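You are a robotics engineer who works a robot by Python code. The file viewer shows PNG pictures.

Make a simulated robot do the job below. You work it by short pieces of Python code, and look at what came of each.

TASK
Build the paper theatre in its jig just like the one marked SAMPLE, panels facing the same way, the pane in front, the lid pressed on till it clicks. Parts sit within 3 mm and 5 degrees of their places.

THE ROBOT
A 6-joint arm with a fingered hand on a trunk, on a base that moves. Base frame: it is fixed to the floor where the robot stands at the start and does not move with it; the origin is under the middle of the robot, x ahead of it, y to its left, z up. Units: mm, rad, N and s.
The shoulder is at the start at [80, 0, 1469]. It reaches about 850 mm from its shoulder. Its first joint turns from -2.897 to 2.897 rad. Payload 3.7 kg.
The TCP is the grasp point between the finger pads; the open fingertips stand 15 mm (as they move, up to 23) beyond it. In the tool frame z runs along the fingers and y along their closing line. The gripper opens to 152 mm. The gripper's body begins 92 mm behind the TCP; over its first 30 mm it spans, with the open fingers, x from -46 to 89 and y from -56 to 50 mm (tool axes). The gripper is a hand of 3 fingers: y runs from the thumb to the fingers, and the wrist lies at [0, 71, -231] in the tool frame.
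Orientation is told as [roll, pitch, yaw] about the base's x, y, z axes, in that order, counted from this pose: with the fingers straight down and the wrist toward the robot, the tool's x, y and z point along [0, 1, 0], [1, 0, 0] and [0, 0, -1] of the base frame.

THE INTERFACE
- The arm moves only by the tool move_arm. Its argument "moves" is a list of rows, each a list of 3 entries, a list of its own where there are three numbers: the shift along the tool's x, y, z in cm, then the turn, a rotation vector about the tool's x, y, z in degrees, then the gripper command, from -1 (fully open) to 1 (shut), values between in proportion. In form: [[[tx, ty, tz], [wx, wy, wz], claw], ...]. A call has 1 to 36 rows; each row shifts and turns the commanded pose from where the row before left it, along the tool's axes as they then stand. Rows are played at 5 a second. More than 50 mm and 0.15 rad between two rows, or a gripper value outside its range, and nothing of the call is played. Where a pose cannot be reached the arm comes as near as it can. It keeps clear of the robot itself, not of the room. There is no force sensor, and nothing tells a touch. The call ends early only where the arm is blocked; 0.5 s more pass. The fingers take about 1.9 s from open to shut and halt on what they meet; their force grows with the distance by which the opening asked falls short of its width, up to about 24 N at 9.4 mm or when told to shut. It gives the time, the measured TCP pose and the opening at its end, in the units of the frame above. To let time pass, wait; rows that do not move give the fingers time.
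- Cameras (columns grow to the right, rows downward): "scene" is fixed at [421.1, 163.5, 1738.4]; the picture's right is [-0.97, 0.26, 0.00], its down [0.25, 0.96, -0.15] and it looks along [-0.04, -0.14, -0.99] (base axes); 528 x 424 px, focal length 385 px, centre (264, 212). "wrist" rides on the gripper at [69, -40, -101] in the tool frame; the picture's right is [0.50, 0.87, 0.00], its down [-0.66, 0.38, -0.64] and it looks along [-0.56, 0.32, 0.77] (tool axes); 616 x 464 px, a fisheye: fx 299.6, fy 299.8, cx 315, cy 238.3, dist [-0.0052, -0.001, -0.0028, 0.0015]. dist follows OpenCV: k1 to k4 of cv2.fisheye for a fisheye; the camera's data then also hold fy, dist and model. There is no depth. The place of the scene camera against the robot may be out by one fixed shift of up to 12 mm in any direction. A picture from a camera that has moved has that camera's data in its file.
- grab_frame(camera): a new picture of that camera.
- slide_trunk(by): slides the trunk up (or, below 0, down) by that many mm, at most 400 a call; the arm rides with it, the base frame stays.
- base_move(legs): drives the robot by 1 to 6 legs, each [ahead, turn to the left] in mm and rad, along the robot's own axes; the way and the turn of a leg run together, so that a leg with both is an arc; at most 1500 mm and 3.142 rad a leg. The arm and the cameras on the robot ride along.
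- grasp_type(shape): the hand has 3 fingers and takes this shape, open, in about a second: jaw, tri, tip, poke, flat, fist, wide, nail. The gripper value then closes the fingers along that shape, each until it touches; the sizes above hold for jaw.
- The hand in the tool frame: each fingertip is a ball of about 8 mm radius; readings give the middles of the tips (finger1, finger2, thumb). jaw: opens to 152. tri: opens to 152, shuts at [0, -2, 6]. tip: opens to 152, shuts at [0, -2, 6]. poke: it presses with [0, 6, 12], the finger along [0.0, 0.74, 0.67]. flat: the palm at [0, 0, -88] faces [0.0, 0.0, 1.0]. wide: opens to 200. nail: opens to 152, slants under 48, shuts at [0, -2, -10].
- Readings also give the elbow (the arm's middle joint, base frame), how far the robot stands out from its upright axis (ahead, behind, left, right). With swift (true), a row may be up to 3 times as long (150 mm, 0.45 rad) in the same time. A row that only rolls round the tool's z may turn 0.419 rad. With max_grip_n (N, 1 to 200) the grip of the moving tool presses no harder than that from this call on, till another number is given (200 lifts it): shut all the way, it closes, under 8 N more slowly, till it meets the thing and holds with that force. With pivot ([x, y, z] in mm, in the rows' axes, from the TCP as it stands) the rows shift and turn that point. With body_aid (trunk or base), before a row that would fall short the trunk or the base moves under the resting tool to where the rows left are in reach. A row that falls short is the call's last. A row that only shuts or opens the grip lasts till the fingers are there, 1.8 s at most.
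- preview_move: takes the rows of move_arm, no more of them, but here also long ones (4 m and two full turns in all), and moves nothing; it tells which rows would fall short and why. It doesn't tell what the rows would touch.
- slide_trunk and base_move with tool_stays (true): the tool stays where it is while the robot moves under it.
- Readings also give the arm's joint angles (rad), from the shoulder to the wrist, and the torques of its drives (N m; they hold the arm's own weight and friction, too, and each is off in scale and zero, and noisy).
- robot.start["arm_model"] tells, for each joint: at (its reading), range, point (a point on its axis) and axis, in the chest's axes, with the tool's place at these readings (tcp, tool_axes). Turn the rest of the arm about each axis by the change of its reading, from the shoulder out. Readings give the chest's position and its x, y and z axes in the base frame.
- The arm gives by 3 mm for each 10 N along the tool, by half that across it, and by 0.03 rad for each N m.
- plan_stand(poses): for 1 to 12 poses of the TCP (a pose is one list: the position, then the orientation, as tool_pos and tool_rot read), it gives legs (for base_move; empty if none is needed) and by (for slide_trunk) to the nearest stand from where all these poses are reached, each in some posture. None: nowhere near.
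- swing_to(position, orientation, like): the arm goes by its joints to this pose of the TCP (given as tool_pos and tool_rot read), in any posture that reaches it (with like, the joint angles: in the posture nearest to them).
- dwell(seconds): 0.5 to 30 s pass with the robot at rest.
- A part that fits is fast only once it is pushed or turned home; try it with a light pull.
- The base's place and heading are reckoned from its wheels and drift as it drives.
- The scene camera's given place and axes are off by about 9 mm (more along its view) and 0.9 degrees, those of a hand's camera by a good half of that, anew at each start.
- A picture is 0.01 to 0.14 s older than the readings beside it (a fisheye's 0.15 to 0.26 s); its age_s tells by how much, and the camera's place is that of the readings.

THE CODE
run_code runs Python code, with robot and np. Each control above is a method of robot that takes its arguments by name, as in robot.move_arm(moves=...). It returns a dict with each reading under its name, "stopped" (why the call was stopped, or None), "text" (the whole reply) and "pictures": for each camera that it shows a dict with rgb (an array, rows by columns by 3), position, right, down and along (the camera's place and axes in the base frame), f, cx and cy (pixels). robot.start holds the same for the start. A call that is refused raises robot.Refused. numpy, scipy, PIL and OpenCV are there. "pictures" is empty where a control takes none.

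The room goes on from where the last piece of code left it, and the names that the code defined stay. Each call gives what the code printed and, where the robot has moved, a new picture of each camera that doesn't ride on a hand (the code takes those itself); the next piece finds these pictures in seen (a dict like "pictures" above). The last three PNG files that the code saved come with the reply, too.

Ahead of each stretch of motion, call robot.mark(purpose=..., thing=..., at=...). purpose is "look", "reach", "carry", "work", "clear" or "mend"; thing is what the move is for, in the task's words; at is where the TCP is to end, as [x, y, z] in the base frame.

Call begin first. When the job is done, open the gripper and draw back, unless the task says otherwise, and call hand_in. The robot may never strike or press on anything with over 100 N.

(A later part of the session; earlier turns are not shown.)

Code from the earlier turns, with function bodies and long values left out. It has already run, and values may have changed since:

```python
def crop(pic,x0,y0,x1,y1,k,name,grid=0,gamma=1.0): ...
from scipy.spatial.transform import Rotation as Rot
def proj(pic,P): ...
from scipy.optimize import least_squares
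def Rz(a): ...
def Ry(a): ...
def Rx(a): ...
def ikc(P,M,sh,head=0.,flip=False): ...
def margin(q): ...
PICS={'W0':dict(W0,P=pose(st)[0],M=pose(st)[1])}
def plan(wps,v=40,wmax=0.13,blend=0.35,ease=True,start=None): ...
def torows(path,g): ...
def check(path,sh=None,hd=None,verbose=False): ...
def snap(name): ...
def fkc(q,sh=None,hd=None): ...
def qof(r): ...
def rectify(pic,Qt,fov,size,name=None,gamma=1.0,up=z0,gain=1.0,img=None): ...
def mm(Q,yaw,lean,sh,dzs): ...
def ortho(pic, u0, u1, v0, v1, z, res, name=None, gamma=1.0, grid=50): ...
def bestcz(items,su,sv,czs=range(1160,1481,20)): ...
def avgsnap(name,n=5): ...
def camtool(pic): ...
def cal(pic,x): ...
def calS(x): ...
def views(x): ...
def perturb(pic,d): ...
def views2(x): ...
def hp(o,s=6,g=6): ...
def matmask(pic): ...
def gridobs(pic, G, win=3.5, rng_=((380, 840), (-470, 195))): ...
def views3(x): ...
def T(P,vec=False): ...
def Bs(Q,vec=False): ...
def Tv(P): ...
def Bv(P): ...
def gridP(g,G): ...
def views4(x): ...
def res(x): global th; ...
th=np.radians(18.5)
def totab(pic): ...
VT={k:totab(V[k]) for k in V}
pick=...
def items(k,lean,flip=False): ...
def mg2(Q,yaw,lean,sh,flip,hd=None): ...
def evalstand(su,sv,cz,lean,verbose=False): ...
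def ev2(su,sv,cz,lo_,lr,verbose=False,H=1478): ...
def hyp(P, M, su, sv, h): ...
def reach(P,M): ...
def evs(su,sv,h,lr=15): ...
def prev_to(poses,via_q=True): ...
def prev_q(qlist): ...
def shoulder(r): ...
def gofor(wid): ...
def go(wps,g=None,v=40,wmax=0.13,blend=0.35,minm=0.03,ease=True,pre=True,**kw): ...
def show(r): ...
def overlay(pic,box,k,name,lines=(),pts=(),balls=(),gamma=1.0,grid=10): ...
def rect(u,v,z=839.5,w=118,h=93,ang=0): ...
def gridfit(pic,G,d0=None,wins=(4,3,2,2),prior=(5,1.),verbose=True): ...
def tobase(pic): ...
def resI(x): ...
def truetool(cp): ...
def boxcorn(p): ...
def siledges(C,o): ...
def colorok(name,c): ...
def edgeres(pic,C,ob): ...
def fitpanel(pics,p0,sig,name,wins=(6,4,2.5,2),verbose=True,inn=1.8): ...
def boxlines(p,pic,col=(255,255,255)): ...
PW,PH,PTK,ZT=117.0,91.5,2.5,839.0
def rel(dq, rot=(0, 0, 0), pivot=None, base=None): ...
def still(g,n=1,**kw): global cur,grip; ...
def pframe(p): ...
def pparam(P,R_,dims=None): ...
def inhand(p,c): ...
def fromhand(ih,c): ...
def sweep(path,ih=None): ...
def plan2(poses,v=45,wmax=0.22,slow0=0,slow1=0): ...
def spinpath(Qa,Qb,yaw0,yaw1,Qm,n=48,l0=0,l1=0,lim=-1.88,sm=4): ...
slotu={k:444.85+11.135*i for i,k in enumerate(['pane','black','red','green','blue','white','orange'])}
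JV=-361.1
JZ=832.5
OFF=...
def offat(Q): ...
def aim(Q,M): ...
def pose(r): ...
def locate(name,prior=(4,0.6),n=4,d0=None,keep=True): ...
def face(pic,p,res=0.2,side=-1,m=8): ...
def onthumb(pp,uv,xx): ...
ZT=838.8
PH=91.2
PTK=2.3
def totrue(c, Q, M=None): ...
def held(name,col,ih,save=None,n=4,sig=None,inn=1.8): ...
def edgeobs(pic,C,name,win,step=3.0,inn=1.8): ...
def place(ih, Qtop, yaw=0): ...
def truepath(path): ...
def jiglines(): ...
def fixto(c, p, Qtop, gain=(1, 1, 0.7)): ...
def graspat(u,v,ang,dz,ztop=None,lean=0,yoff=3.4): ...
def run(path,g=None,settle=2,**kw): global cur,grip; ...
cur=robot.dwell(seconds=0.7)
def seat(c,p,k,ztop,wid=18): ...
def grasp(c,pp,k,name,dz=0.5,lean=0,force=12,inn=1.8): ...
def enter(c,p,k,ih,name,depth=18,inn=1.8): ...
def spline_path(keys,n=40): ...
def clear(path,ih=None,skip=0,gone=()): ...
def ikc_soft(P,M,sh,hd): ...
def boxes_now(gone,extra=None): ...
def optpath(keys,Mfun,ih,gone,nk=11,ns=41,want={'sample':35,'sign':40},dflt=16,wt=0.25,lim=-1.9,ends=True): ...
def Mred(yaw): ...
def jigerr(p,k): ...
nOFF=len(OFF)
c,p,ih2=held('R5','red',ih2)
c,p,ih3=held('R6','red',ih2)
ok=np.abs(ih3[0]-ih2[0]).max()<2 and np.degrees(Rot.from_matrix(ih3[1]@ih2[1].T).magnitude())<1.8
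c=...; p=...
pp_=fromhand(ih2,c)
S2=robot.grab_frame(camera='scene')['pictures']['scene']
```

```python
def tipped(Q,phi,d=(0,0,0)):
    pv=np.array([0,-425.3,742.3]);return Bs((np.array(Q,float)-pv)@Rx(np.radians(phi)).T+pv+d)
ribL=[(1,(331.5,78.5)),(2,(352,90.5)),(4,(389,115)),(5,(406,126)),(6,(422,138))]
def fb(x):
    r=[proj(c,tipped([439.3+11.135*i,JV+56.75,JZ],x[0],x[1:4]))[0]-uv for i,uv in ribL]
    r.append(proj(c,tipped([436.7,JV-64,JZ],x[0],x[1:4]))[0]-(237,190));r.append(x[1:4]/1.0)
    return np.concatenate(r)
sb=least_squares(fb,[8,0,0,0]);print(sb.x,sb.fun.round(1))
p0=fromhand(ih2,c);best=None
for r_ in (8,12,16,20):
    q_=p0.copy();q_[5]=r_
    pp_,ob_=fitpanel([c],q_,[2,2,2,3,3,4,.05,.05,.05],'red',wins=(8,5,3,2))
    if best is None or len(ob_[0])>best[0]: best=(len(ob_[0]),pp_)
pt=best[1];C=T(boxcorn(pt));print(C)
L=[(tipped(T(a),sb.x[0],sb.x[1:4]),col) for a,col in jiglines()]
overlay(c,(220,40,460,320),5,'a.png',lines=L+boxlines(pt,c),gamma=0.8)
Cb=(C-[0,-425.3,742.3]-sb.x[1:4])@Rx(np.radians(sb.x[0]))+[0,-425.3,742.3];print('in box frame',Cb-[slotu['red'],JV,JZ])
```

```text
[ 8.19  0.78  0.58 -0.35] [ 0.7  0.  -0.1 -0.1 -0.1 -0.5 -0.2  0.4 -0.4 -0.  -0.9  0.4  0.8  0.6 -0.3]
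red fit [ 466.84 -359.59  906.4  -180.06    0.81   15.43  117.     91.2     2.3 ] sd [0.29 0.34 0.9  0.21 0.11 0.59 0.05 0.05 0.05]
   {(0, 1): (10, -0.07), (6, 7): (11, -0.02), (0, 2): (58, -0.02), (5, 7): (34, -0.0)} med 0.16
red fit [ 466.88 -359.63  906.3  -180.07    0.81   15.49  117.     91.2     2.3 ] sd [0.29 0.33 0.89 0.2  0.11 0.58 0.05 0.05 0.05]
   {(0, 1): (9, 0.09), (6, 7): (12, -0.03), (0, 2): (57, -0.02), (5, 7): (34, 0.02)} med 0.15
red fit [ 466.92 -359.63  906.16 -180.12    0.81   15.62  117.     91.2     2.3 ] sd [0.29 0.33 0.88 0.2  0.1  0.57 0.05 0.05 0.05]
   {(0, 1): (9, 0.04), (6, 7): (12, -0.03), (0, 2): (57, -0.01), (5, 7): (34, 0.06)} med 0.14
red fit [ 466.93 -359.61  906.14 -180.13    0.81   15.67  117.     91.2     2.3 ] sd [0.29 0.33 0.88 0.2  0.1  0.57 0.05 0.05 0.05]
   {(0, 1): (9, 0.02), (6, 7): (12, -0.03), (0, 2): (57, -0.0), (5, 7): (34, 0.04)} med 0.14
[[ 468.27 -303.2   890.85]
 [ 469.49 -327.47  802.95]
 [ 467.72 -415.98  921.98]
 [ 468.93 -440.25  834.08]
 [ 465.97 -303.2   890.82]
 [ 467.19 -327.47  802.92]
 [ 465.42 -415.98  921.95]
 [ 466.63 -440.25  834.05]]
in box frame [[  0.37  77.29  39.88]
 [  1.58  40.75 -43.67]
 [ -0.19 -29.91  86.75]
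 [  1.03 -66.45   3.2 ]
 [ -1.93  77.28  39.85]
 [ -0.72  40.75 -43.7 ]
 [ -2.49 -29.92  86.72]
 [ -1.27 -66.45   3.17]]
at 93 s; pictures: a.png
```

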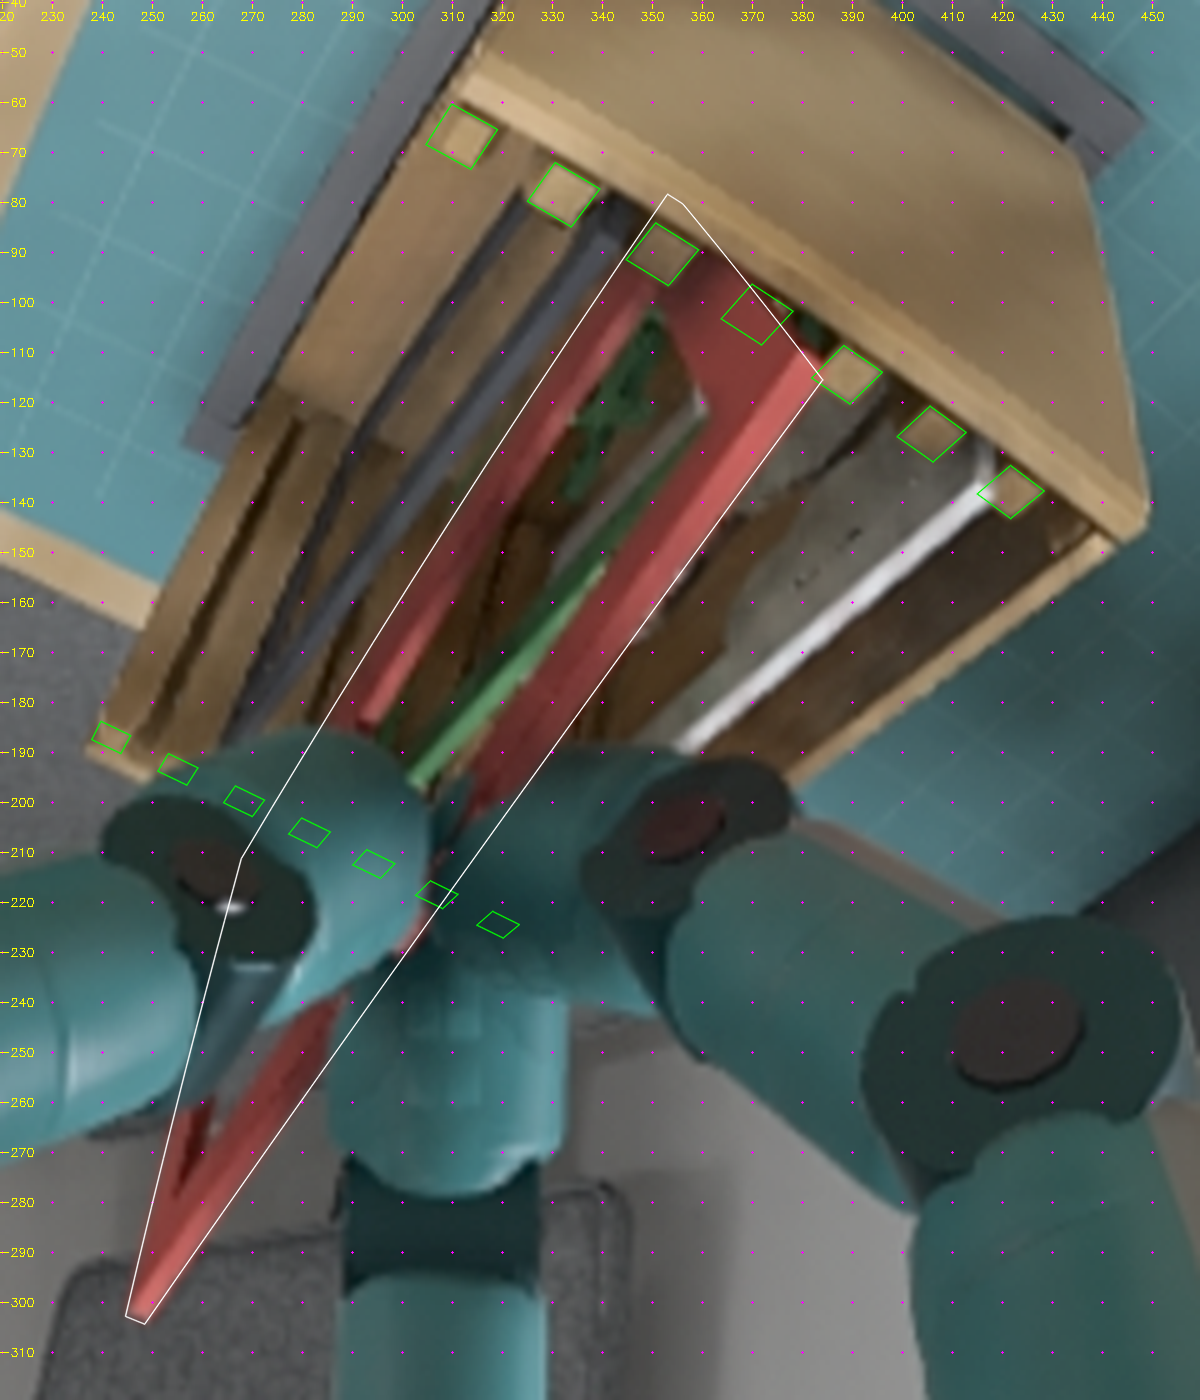

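```python
robot.mark(purpose='mend',thing='the tipped theatre box (let it settle back into the jig)',at=rel([0,13.5,2.5])[0].tolist())
go([rel([0,13.5,2.5])],v=1.4,settle=3)
c=locate('R8');del OFF[nOFF:]
pt,_=fitpanel([c],fromhand(inhand(pt,tobase(VT['R6'])),c),[2,2,2,3,3,4,.05,.05,.05],'red',wins=(8,5,3,2));print(T(boxcorn(pt))-[slotu['red'],JV,JZ])
overlay(c,(200,0,480,320),4,'a.png',lines=jiglines()+boxlines(pt,c),gamma=0.8)
```

```text
rows 11 min margin 0.18 max joint step 0.01 end q [ 1.52  0.38  1.19 -0.71 -1.83 -0.94]
t 96.1 stopped None TCP [ 479.   -336.11  905.  ] y [1.0, 0.007, -0.023] z [-0.021, -0.23, -0.973] w 2.9 q [1.52, 0.379, 0.0, 1.185, -0.71, -1.827, -0.935] chest 1468.3
   err to aim [ 0.98 -0.71 -0.58] [-0.09  0.07  0.08] tips [[6.2, 3.1, 4.7], [-5.0, 3.1, 4.6], [-0.3, -8.8, 6.5]]
grid n 168 med|r| 0.09 shift [ 0.77  2.13 -2.  ] rot [-1.47 -0.09 -0.07] sd [0.22 0.34 0.19 0.07 0.05 0.02]
true TCP [ 471.49 -345.3   906.55] off [-6.02 -8.13  1.12] [-0.84  0.02 -0.26] y [1.0, 0.002, -0.023] z [-0.022, -0.24, -0.97]
red fit [ 467.22 -345.87  908.8   179.9     0.37   13.3   117.     91.2     2.3 ] sd [0.24 0.32 0.74 0.13 0.11 0.32 0.05 0.05 0.05]
   {(0, 1): (15, 0.03), (6, 7): (11, -0.06), (0, 2): (56, -0.02), (5, 7): (35, -0.08)} med 0.14
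[[  1.44  72.16  62.85]
 [  1.97  51.19 -25.9 ]
 [  1.07 -41.7   89.76]
 [  1.6  -62.68   1.01]
 [ -0.86  72.17  62.84]
 [ -0.33  51.19 -25.91]
 [ -1.23 -41.7   89.75]
 [ -0.7  -62.67   1.  ]]
at 96 s; pictures: scene, a.png
```

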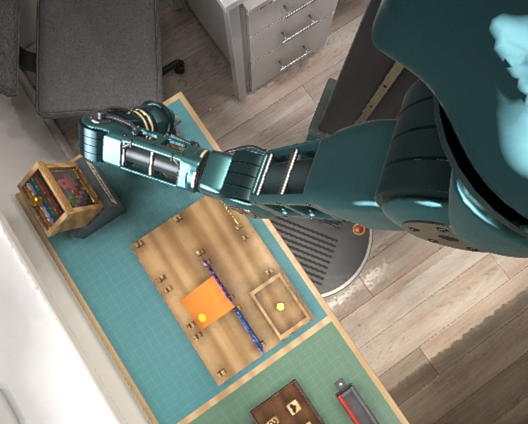

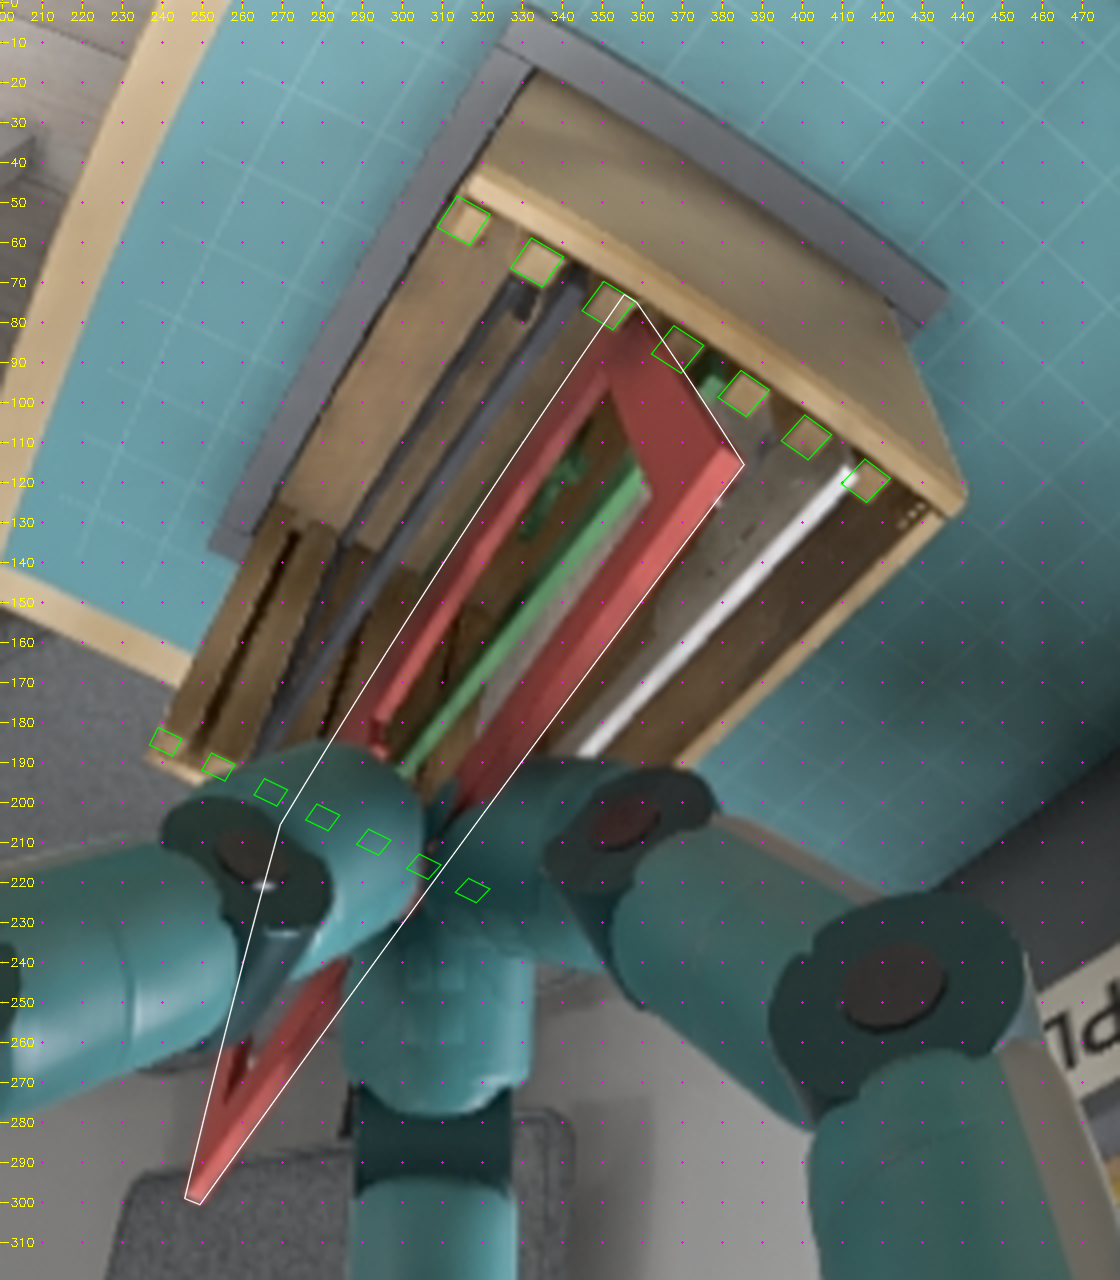

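```python
iht=inhand(pt,c);print(iht[0])
for z in (JZ+PH+6,JZ+PH+3,900,861):
    A=fixto(c,pt,[slotu['red'],JV,z],gain=(1,1,1));q=ikc(*A,*shoulder(cur));print(z,T(A[0]),Tv(A[1][:,2]),q,margin(q))
```

```text
[-1.06 -4.31 -1.95]
929.7 [ 477.39 -351.88  926.5 ] [-0.03  0.   -1.  ] [ 1.61  0.58  0.94 -0.63 -1.89 -1.11] 0.11828039050507244
926.7 [ 477.39 -351.88  923.5 ] [-0.03  0.   -1.  ] [ 1.61  0.59  0.92 -0.63 -1.88 -1.1 ] 0.12935364229383395
900 [ 477.39 -351.88  896.8 ] [-0.03  0.   -1.  ] [ 1.61  0.62  0.75 -0.61 -1.77 -1.02] 0.24035341330174953
861 [ 477.39 -351.88  857.8 ] [-0.03  0.   -1.  ] None -9
at 96 s; pictures: none, as the robot has not moved
```

```python
A=fixto(c,pt,[slotu['red'],JV-3,JZ+PH+7],gain=(1,1,0.95))
robot.mark(purpose='mend',thing='the red panel (lift it off the wall and set it upright over its slot)',at=A[0].tolist())
go([rel([0,-0.5,8]),A],v=6,wmax=0.04,settle=3)
c,p,ih4=held('R9','red',iht);jigerr(p,'red');del OFF[nOFF:]
overlay(c,(230,20,430,320),4,'a.png',lines=jiglines()+boxlines(p,c),gamma=0.8)
overlay(c,(320,35,400,110),14,'b.png',lines=jiglines()+boxlines(p,c),gamma=0.8)
```

```text
rows 8 min margin 0.12 max joint step 0.06 end q [ 1.61  0.58  0.95 -0.64 -1.89 -1.11]
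t 98.4 stopped None TCP [ 478.01 -352.87  928.4 ] y [1.0, 0.013, -0.028] z [-0.028, -0.009, -1.0] w 3.1 q [1.602, 0.576, 0.0, 0.956, -0.641, -1.894, -1.103] chest 1468.3
   err to aim [0.63 0.98 0.92] [-0.09  0.1  -0.09] tips [[6.2, 3.1, 4.7], [-5.6, 3.5, 5.8], [-0.3, -8.8, 6.5]]
grid n 229 med|r| 0.09 shift [ 0.24  1.79 -1.41] rot [-1.26 -0.18 -0.06] sd [0.31 0.35 0.19 0.06 0.06 0.02]
true TCP [ 471.24 -361.12  929.88] off [-6.44 -8.08  1.37] [-0.63 -0.04 -0.24] y [1.0, 0.008, -0.028] z [-0.028, -0.022, -0.999]
red fit [ 467.12 -362.75  931.18  179.77   -0.1    -6.21  117.     91.2     2.3 ] sd [0.28 0.22 0.83 0.11 0.12 0.26 0.05 0.05 0.05]
   {(0, 1): (20, 0.03), (6, 7): (8, -0.03), (0, 2): (53, -0.02), (5, 7): (48, -0.01)} med 0.15
in hand [-1.62 -4.17 -1.15] tilt(deg about tool x,y,z) [-0.02  6.84 -0.05] tips [[6.2, 3.1, 4.7], [-5.6, 3.5, 5.8], [-0.3, -8.8, 6.5]] 3.1
bottom corners rel slot: R [-0.37  8.56  1.69] L [ 0.12  7.88 14.35] top [-0.   -1.65 92.38] ypr [179.77  -0.1   -6.21]
at 98 s; pictures: scene, a.png, b.png
```

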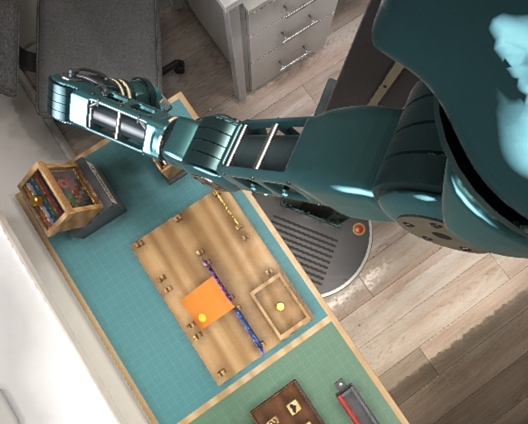

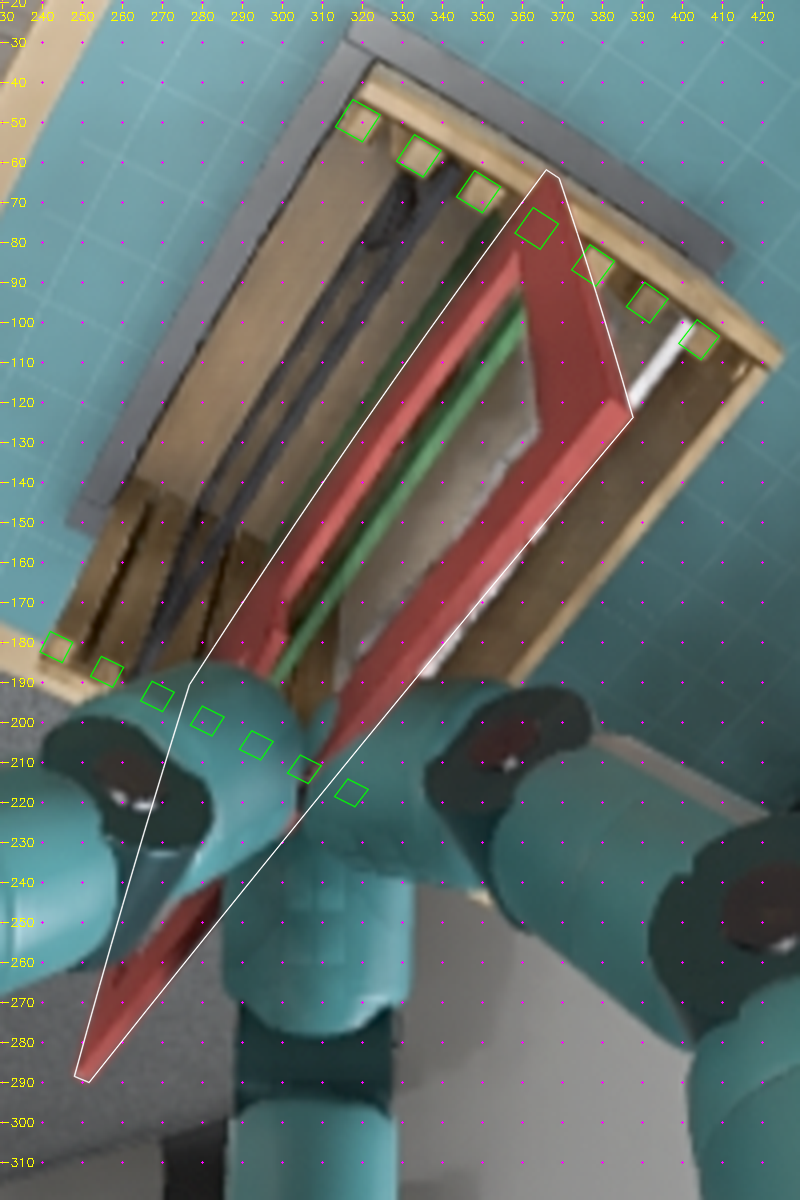

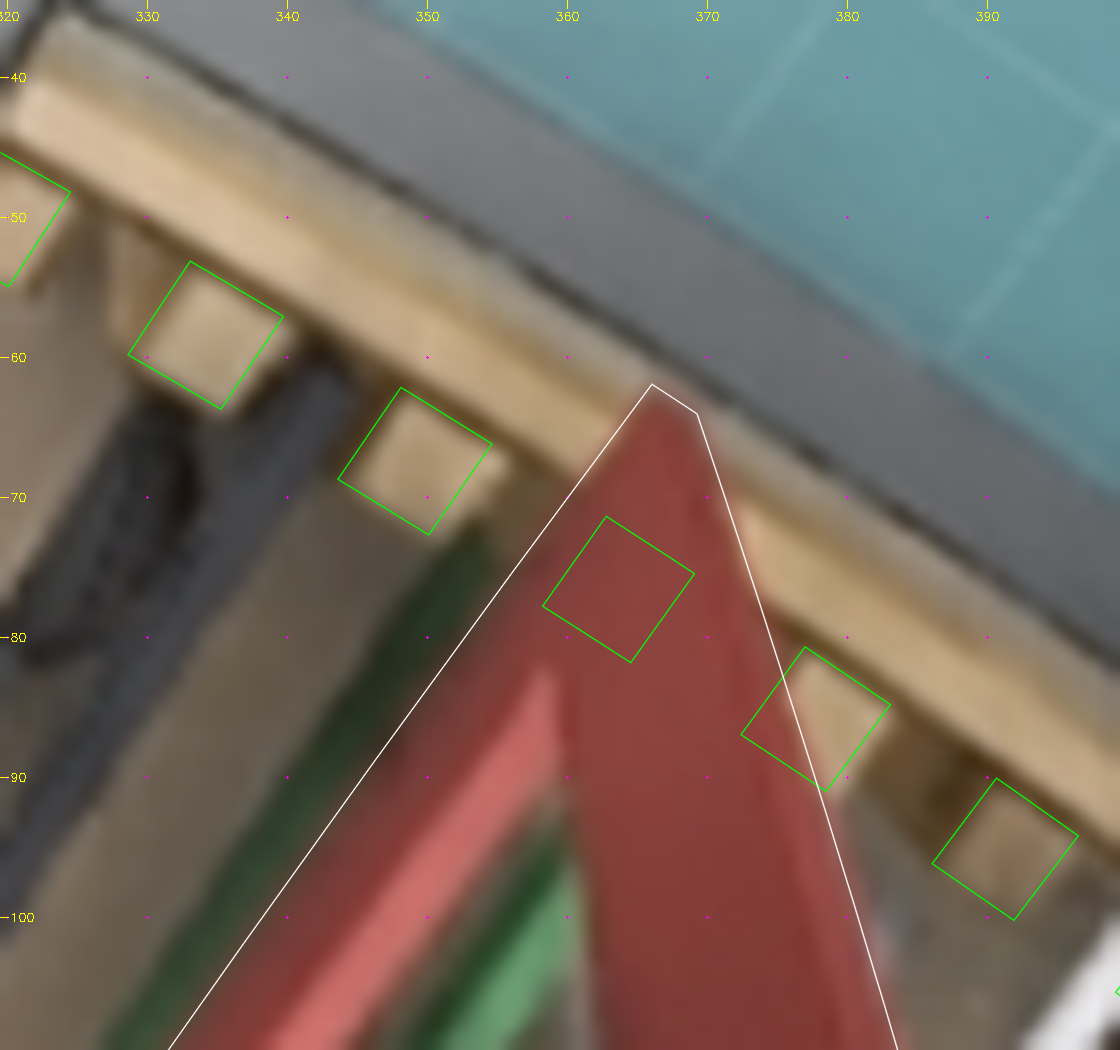

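```python
def cornerpose(c,p,k,side,dv,dz,roll,du=0.0):
    # side=-1: right corner, +1: left corner at offset dv from its centred place and dz above the rib tops; that corner lower by 'roll' degrees
    P,R_=pframe(p);base=0 if abs(p[3])<90 else 180
    R2=Rz(th)@Rx(np.radians(-side*roll))@Rz(np.radians(base));Rw=Rz(th)@Rx(np.radians(-side*roll))
    P2=Bs([slotu[k]+du,JV+side*PW/2+dv,JZ+dz])+Rw@[0,-side*PW/2,PH];D=R2@R_.T
    Pt,Mt=truetool(c);Pr,Mr=pose(cur);return Pr+(P2+D@(Pt-P))-Pt,D@Mr
robot.mark(purpose='carry',thing='the red panel into the third slot, one corner first',at=aim([471,JV,858],Mred(360))[0].tolist())
go([cornerpose(c,p,'red',-1,2.8,2.5,3.5,0.4),cornerpose(c,p,'red',-1,2.2,-3.5,3.5,0.4)],v=3,wmax=0.025,settle=3)
c,p,ih5=held('R10','red',ih4);jigerr(p,'red');del OFF[nOFF:]
overlay(c,(230,20,430,320),4,'a.png',lines=jiglines()+boxlines(p,c),gamma=0.8)
```

```text
rows 5 min margin 0.11 max joint step 0.03 end q [ 1.59  0.55  0.98 -0.66 -1.86 -1.07]
t 100.1 stopped None TCP [ 477.82 -355.02  920.2 ] y [1.0, 0.01, -0.024] z [-0.023, -0.057, -0.998] w 3.1 q [1.595, 0.553, 0.0, 0.965, -0.649, -1.854, -1.061] chest 1468.3
   err to aim [-0.26 -0.1  -0.66] [ 0.05 -0.23 -0.32] tips [[6.2, 3.1, 4.7], [-5.6, 3.5, 5.8], [-0.3, -8.8, 6.5]]
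grid n 201 med|r| 0.08 shift [-0.53  2.07 -1.85] rot [-1.53 -0.2  -0.03] sd [0.3  0.38 0.18 0.07 0.06 0.02]
true TCP [ 471.34 -364.45  921.42] off [-7.09 -8.43  1.22] [-0.89 -0.06 -0.22] y [1.0, 0.006, -0.025] z [-0.024, -0.071, -0.997]
red fit [ 467.31 -366.15  922.71  179.69    0.09   -3.51  117.     91.2     2.3 ] sd [0.29 0.25 0.83 0.12 0.12 0.28 0.05 0.05 0.05]
   {(0, 1): (21, 0.08), (6, 7): (8, -0.04), (0, 2): (53, -0.02), (5, 7): (49, -0.03)} med 0.22
in hand [-1.76 -4.07 -1.06] tilt(deg about tool x,y,z) [0.07 0.15 0.04] tips [[6.2, 3.1, 4.7], [-5.6, 3.5, 5.8], [-0.3, -8.8, 6.5]] 3.1
bottom corners rel slot: R [ 0.05  0.65 -4.41] L [0.67 0.42 2.76] top [ 0.19 -5.05 83.91] ypr [179.69   0.09  -3.51]
at 100 s; pictures: scene, a.png
```

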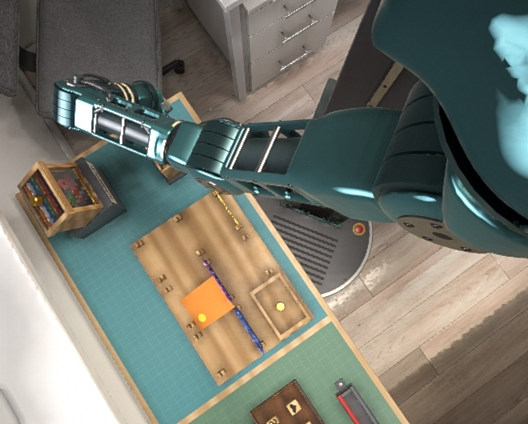

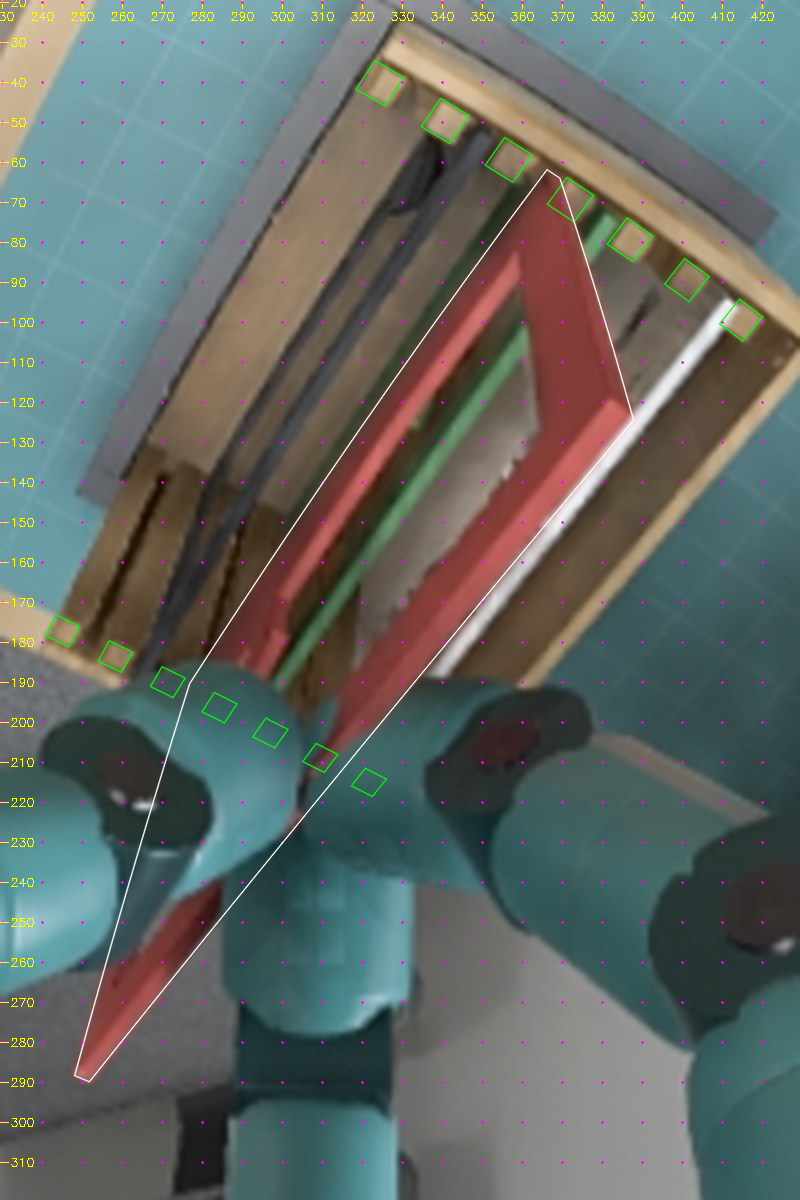

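```python
go([cornerpose(c,p,'red',-1,-0.9,-4.5,2.7,0.3),cornerpose(c,p,'red',-1,-0.8,-6.5,0.9,0.3),cornerpose(c,p,'red',-1,0,-10,0,0.3)],v=2.5,wmax=0.012,settle=2)
c,p,ih6=held('R11','red',ih5);jigerr(p,'red');del OFF[nOFF:]
overlay(c,(230,20,430,320),4,'a.png',lines=jiglines()+boxlines(p,c),gamma=0.8)
for z in (880,870,860):
    A=rel([0,0,z-p[2]]);q=ikc(*A,*shoulder(cur));print(z,q,margin(q))
```

```text
rows 7 min margin 0.15 max joint step 0.01 end q [ 1.57  0.5   1.02 -0.67 -1.83 -1.02]
t 102.0 stopped None TCP [ 478.47 -349.01  909.8 ] y [0.999, 0.02, -0.032] z [-0.029, -0.117, -0.993] w 3.1 q [1.567, 0.494, 0.0, 1.03, -0.677, -1.834, -1.019] chest 1468.3
   err to aim [-0.06  2.01 -1.28] [-0.01  0.23  0.32] tips [[6.2, 3.1, 4.7], [-5.6, 3.5, 5.8], [-0.3, -8.8, 6.5]]
grid n 190 med|r| 0.09 shift [ 1.63  1.32 -1.46] rot [-1.17 -0.19 -0.12] sd [0.3  0.43 0.19 0.09 0.07 0.02]
true TCP [ 471.44 -358.65  912.53] off [-5.11 -8.74  1.12] [-0.53 -0.08 -0.3 ] y [0.999, 0.014, -0.033] z [-0.031, -0.129, -0.991]
red fit [ 467.16 -359.91  914.38 -179.58   -0.68   -0.41  117.     91.2     2.3 ] sd [0.28 0.27 0.83 0.12 0.12 0.29 0.05 0.05 0.05]
   {(0, 1): (20, 0.1), (6, 7): (8, -0.01), (0, 2): (53, -0.05), (5, 7): (42, -0.03)} med 0.21
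in hand [-1.41 -4.36 -1.54] tilt(deg about tool x,y,z) [ 0.32  0.17 -0.23] tips [[6.2, 3.1, 4.7], [-5.6, 3.5, 5.8], [-0.3, -8.8, 6.5]] 3.1
bottom corners rel slot: R [-0.63  1.83 -9.72] L [-1.48  1.83 -8.9 ] top [ 0.04  1.19 75.58] ypr [-179.58   -0.68   -0.41]
880 [ 1.57  0.53  0.83 -0.66 -1.71 -0.92] 0.3019523612296189
870 [ 1.57  0.55  0.76 -0.66 -1.66 -0.89] 0.3062074880863476
860 [ 1.57  0.58  0.66 -0.65 -1.61 -0.85] 0.21444567404774723
at 102 s; pictures: scene, a.png
```

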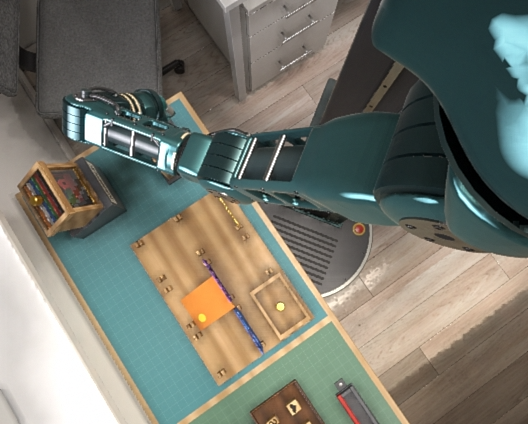

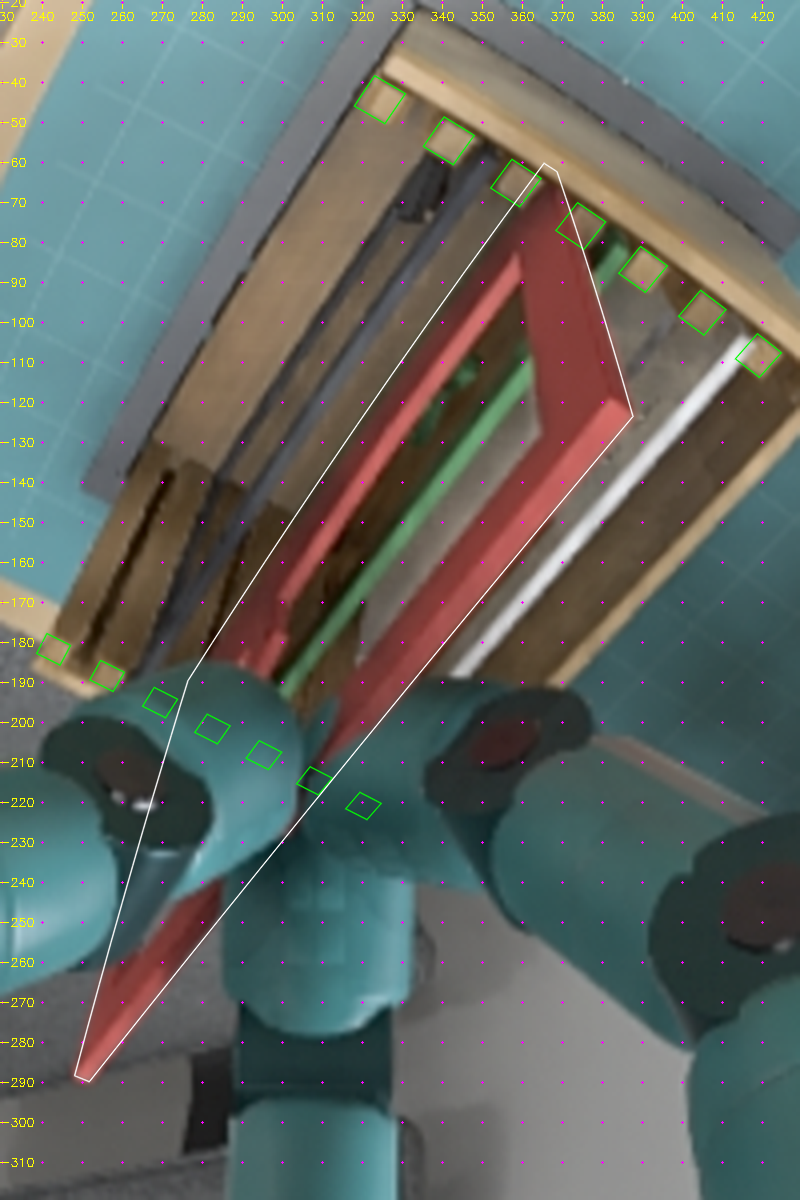

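```python
go([rel([0.4,-0.9,-15]),rel([0.3,-0.8,861-p[2]])],v=9)
c,p,ih7=held('R12','red',ih6);jigerr(p,'red');del OFF[nOFF:]
overlay(c,(200,10,480,320),3,'a.png',lines=jiglines()+boxlines(p,c),gamma=0.8)
```

```text
rows 7 min margin 0.17 max joint step 0.08 end q [ 1.57  0.58  0.66 -0.65 -1.61 -0.85]
t 104.2 stopped None TCP [ 480.11 -349.14  857.8 ] y [0.999, 0.018, -0.032] z [-0.03, -0.117, -0.993] w 3.1 q [1.567, 0.586, 0.0, 0.646, -0.649, -1.606, -0.836] chest 1468.3
   err to aim [ 3.26  1.56 -0.23] [ 0.12 -0.1  -0.12] tips [[6.2, 3.1, 4.7], [-5.6, 3.5, 5.8], [-0.3, -8.8, 6.5]]
grid n 152 med|r| 0.07 shift [ 0.13  0.94 -1.96] rot [-1.21 -0.04 -0.06] sd [0.19 0.34 0.14 0.08 0.06 0.02]
true TCP [ 472.39 -359.2   858.5 ] off [-6.86 -9.08  0.  ] [-0.63  0.04 -0.26] y [0.999, 0.014, -0.033] z [-0.031, -0.129, -0.991]
red fit [ 468.33 -361.05  859.79 -180.36    1.86    1.17  117.     91.2     2.3 ] sd [0.43 0.37 1.22 0.23 0.15 0.72 0.05 0.05 0.05]
   {(0, 1): (8, 0.09), (6, 7): (8, 0.0), (0, 2): (53, -0.0), (5, 7): (39, -0.03)} med 0.11
in hand [-1.92 -4.13 -0.91] tilt(deg about tool x,y,z) [-2.43 -1.54  1.15] tips [[6.2, 3.1, 4.7], [-5.6, 3.5, 5.8], [-0.3, -8.8, 6.5]] 3.1
bottom corners rel slot: R [  3.76  -1.82 -62.64] L [  4.56  -1.85 -65.04] top [ 1.21  0.05 20.99] ypr [-180.36    1.86    1.17]
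at 104 s; pictures: scene, a.png
```

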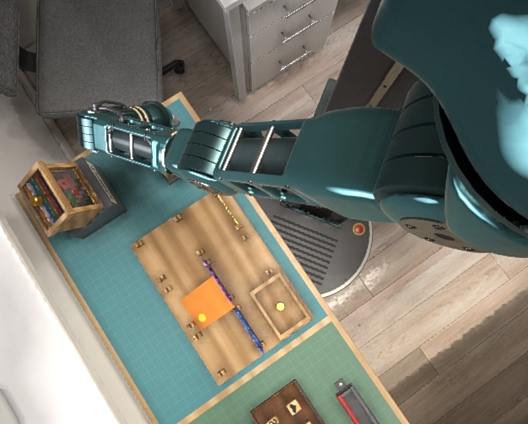

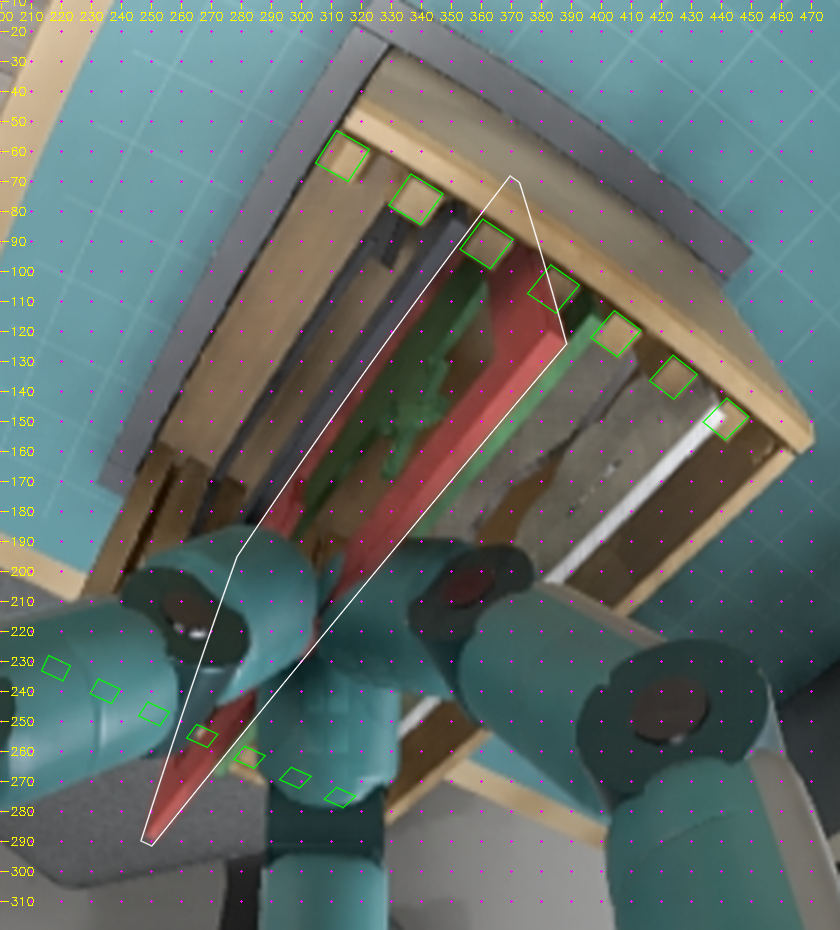

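```python
robot.mark(purpose='clear',thing='the red panel',at=rel([0,0,45])[0].tolist())
still(gofor(12),3)
c=locate('R13');del OFF[nOFF:]
L=[]
for k in ('black','red','green','white'): L+=[(Bs(np.array([[slotu[k]+s_*1.15,JV+e*58.5,838.4] for s_,e in((-1,-1),(-1,1),(1,1),(1,-1),(-1,-1))])),(255,255,0))]
overlay(c,(200,10,480,320),4,'a.png',lines=jiglines()+L,gamma=0.8)
```

```text
t 105.5 stopped None TCP [ 480.27 -349.3   857.9 ] y [0.999, 0.018, -0.032] z [-0.03, -0.117, -0.993] w 12.4 q [1.567, 0.586, 0.0, 0.646, -0.649, -1.606, -0.836] chest 1468.3
   tips [[11.9, 7.2, 5.8], [-11.5, 7.1, 6.5], [0.0, -14.0, 6.7]]
grid n 155 med|r| 0.08 shift [ 0.16  1.12 -2.21] rot [-1.24 -0.03 -0.05] sd [0.17 0.29 0.13 0.07 0.05 0.02]
true TCP [ 472.51 -359.22  858.52] off [-6.82 -8.95 -0.21] [-0.67  0.05 -0.25] y [0.999, 0.014, -0.033] z [-0.031, -0.13, -0.991]
at 106 s; pictures: scene, a.png
```

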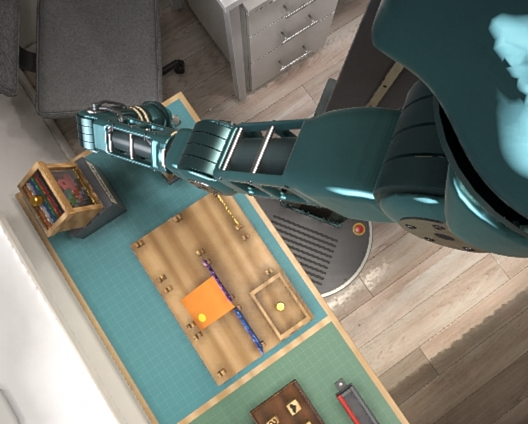

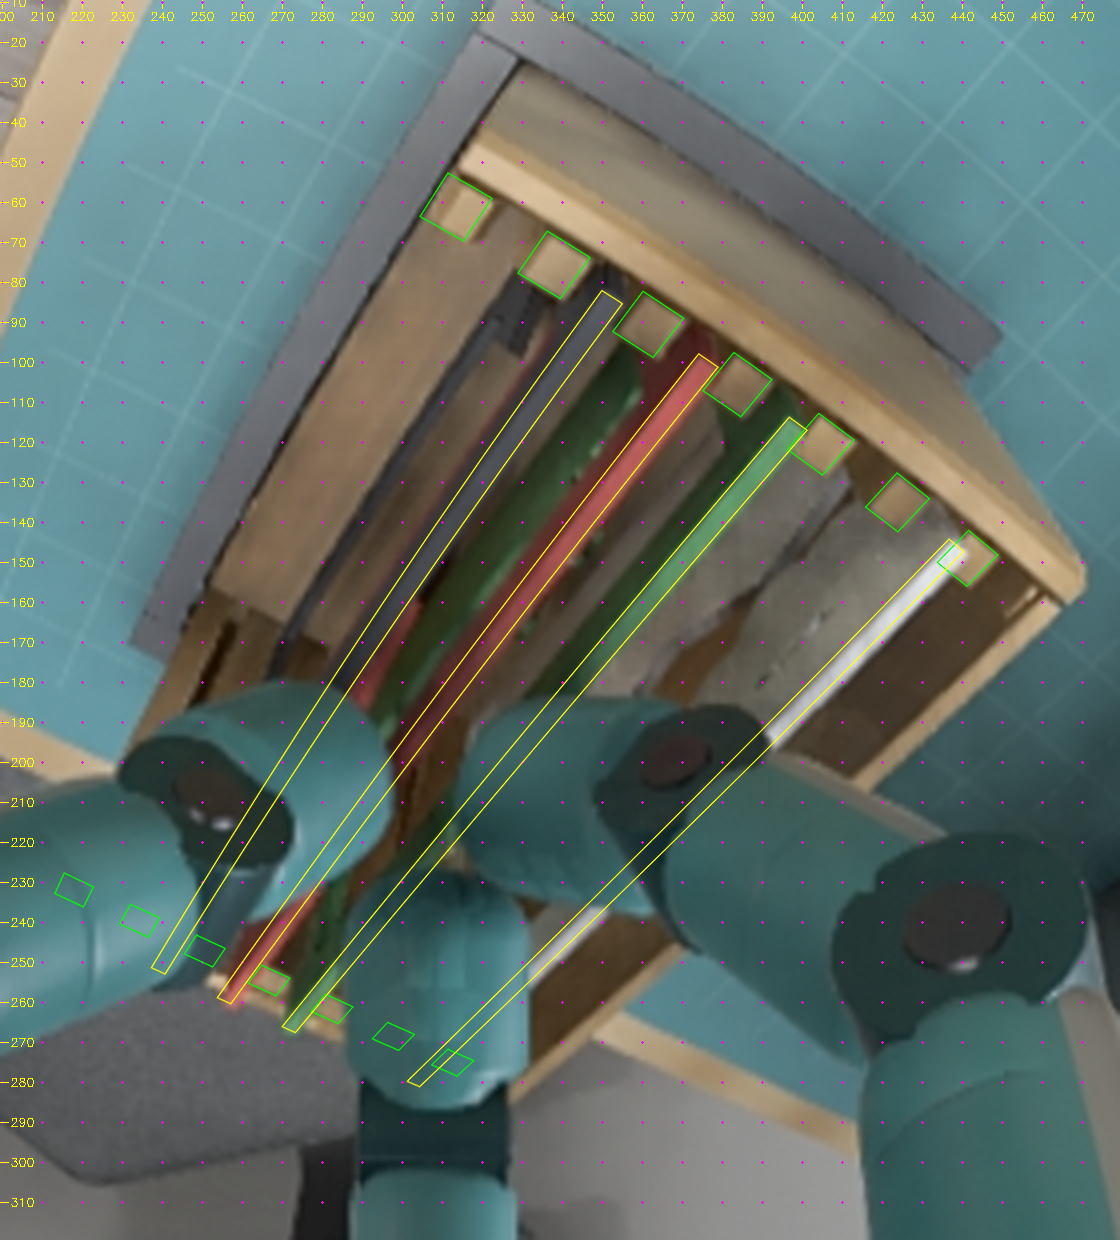

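```python
def boxcorn(p):
    R_=Rz(np.radians(p[3]))@Ry(np.radians(p[4]))@Rx(np.radians(p[5]))
    L=np.array([[a*p[8]/2,b*p[6]/2,-c*p[7]] for a in(-1,1) for b in(-1,1) for c in(0,1)])
    return Bs(L@R_.T+p[:3])
vs=[tobase(VT[k]) for k in ('R1','G1','B1','W1b','R3')]
# frame of the lying panel: x = into its back, y = its left (up the slope), z = its top (+v)
sg=np.radians(29);yv=np.array([-np.cos(sg),0,np.sin(sg)]);zv=np.array([0,1.,0]);Ro=np.stack([np.cross(yv,zv),yv,zv],1)
print(Ro)
def fitfree(pics,P0,R0_,name,sig=(4,4,4,4,4,4),wins=(8,6,4,2.5,2)):
    def corn(x): return Bs(np.array([[a*PTK/2,b*PW/2,-c*PH] for a in(-1,1) for b in(-1,1) for c in(0,1)])@(Rot.from_rotvec(np.radians(x[3:])).as_matrix()@R0_).T+P0+x[:3])
    x=np.zeros(6)
    for win in wins:
        obs=[edgeobs(pc,corn(x),name,win) for pc in pics]
        def f(y):
            r=np.concatenate([edgeres(pc,corn(y),ob) for pc,ob in zip(pics,obs)])/(0.3*win);return np.r_[np.sign(r)*np.sqrt(np.log1p(r*r))*0.7,y/np.array(sig)]
        so=least_squares(f,x);x=so.x
    print('n',[len(o) for o in obs],'med',[round(float(np.median(np.abs(edgeres(pc,corn(x),ob)))),2) for pc,ob in zip(pics,obs) if len(ob)],'sd',np.sqrt(np.diag(np.linalg.inv(so.jac.T@so.jac))))
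    return P0+x[:3],Rot.from_rotvec(np.radians(x[3:])).as_matrix()@R0_,corn(x)
Po,Ro,Co=fitfree(vs,np.array([606,71,776.]),Ro,'orange');print(Po,Ro,T(Co))
def cl_(C,pic,col=(255,255,255)): return [(C[[i,j]],col) for i,j in siledges(C,pic['position'])]
bl=boxcorn([*pick['blue'],ZT,0,0,0,PW,PH,PTK])
overlay(vs[0],(280,80,480,340),4,'a.png',lines=cl_(Co,vs[0])+cl_(bl,vs[0],(255,255,0)),gamma=0.8)
overlay(vs[1],(40,0,200,240),5,'b.png',lines=cl_(Co,vs[1])+cl_(bl,vs[1],(255,255,0)),gamma=0.8)
crop(vs[0],365,240,430,300,14,'c.png',10,0.8)
```

```text
[[-0.48 -0.87  0.  ]
 [ 0.    0.    1.  ]
 [-0.87  0.48  0.  ]]
n [96, 64, 46, 22, 43] med [0.14, 0.15, 0.62, 0.15, 0.22] sd [0.17 0.14 0.16 0.14 0.14 0.17]
[606.41  69.74 773.89] [[-0.43 -0.9  -0.03]
 [-0.02 -0.02  1.  ]
 [-0.9   0.43 -0.01]] [[659.77  71.01 749.92]
 [662.22 -20.16 750.52]
 [554.03  68.51 799.94]
 [556.48 -22.66 800.54]
 [658.79  70.97 747.84]
 [661.24 -20.2  748.44]
 [553.05  68.47 797.86]
 [555.5  -22.7  798.46]]
at 106 s; pictures: a.png, b.png, c.png
```

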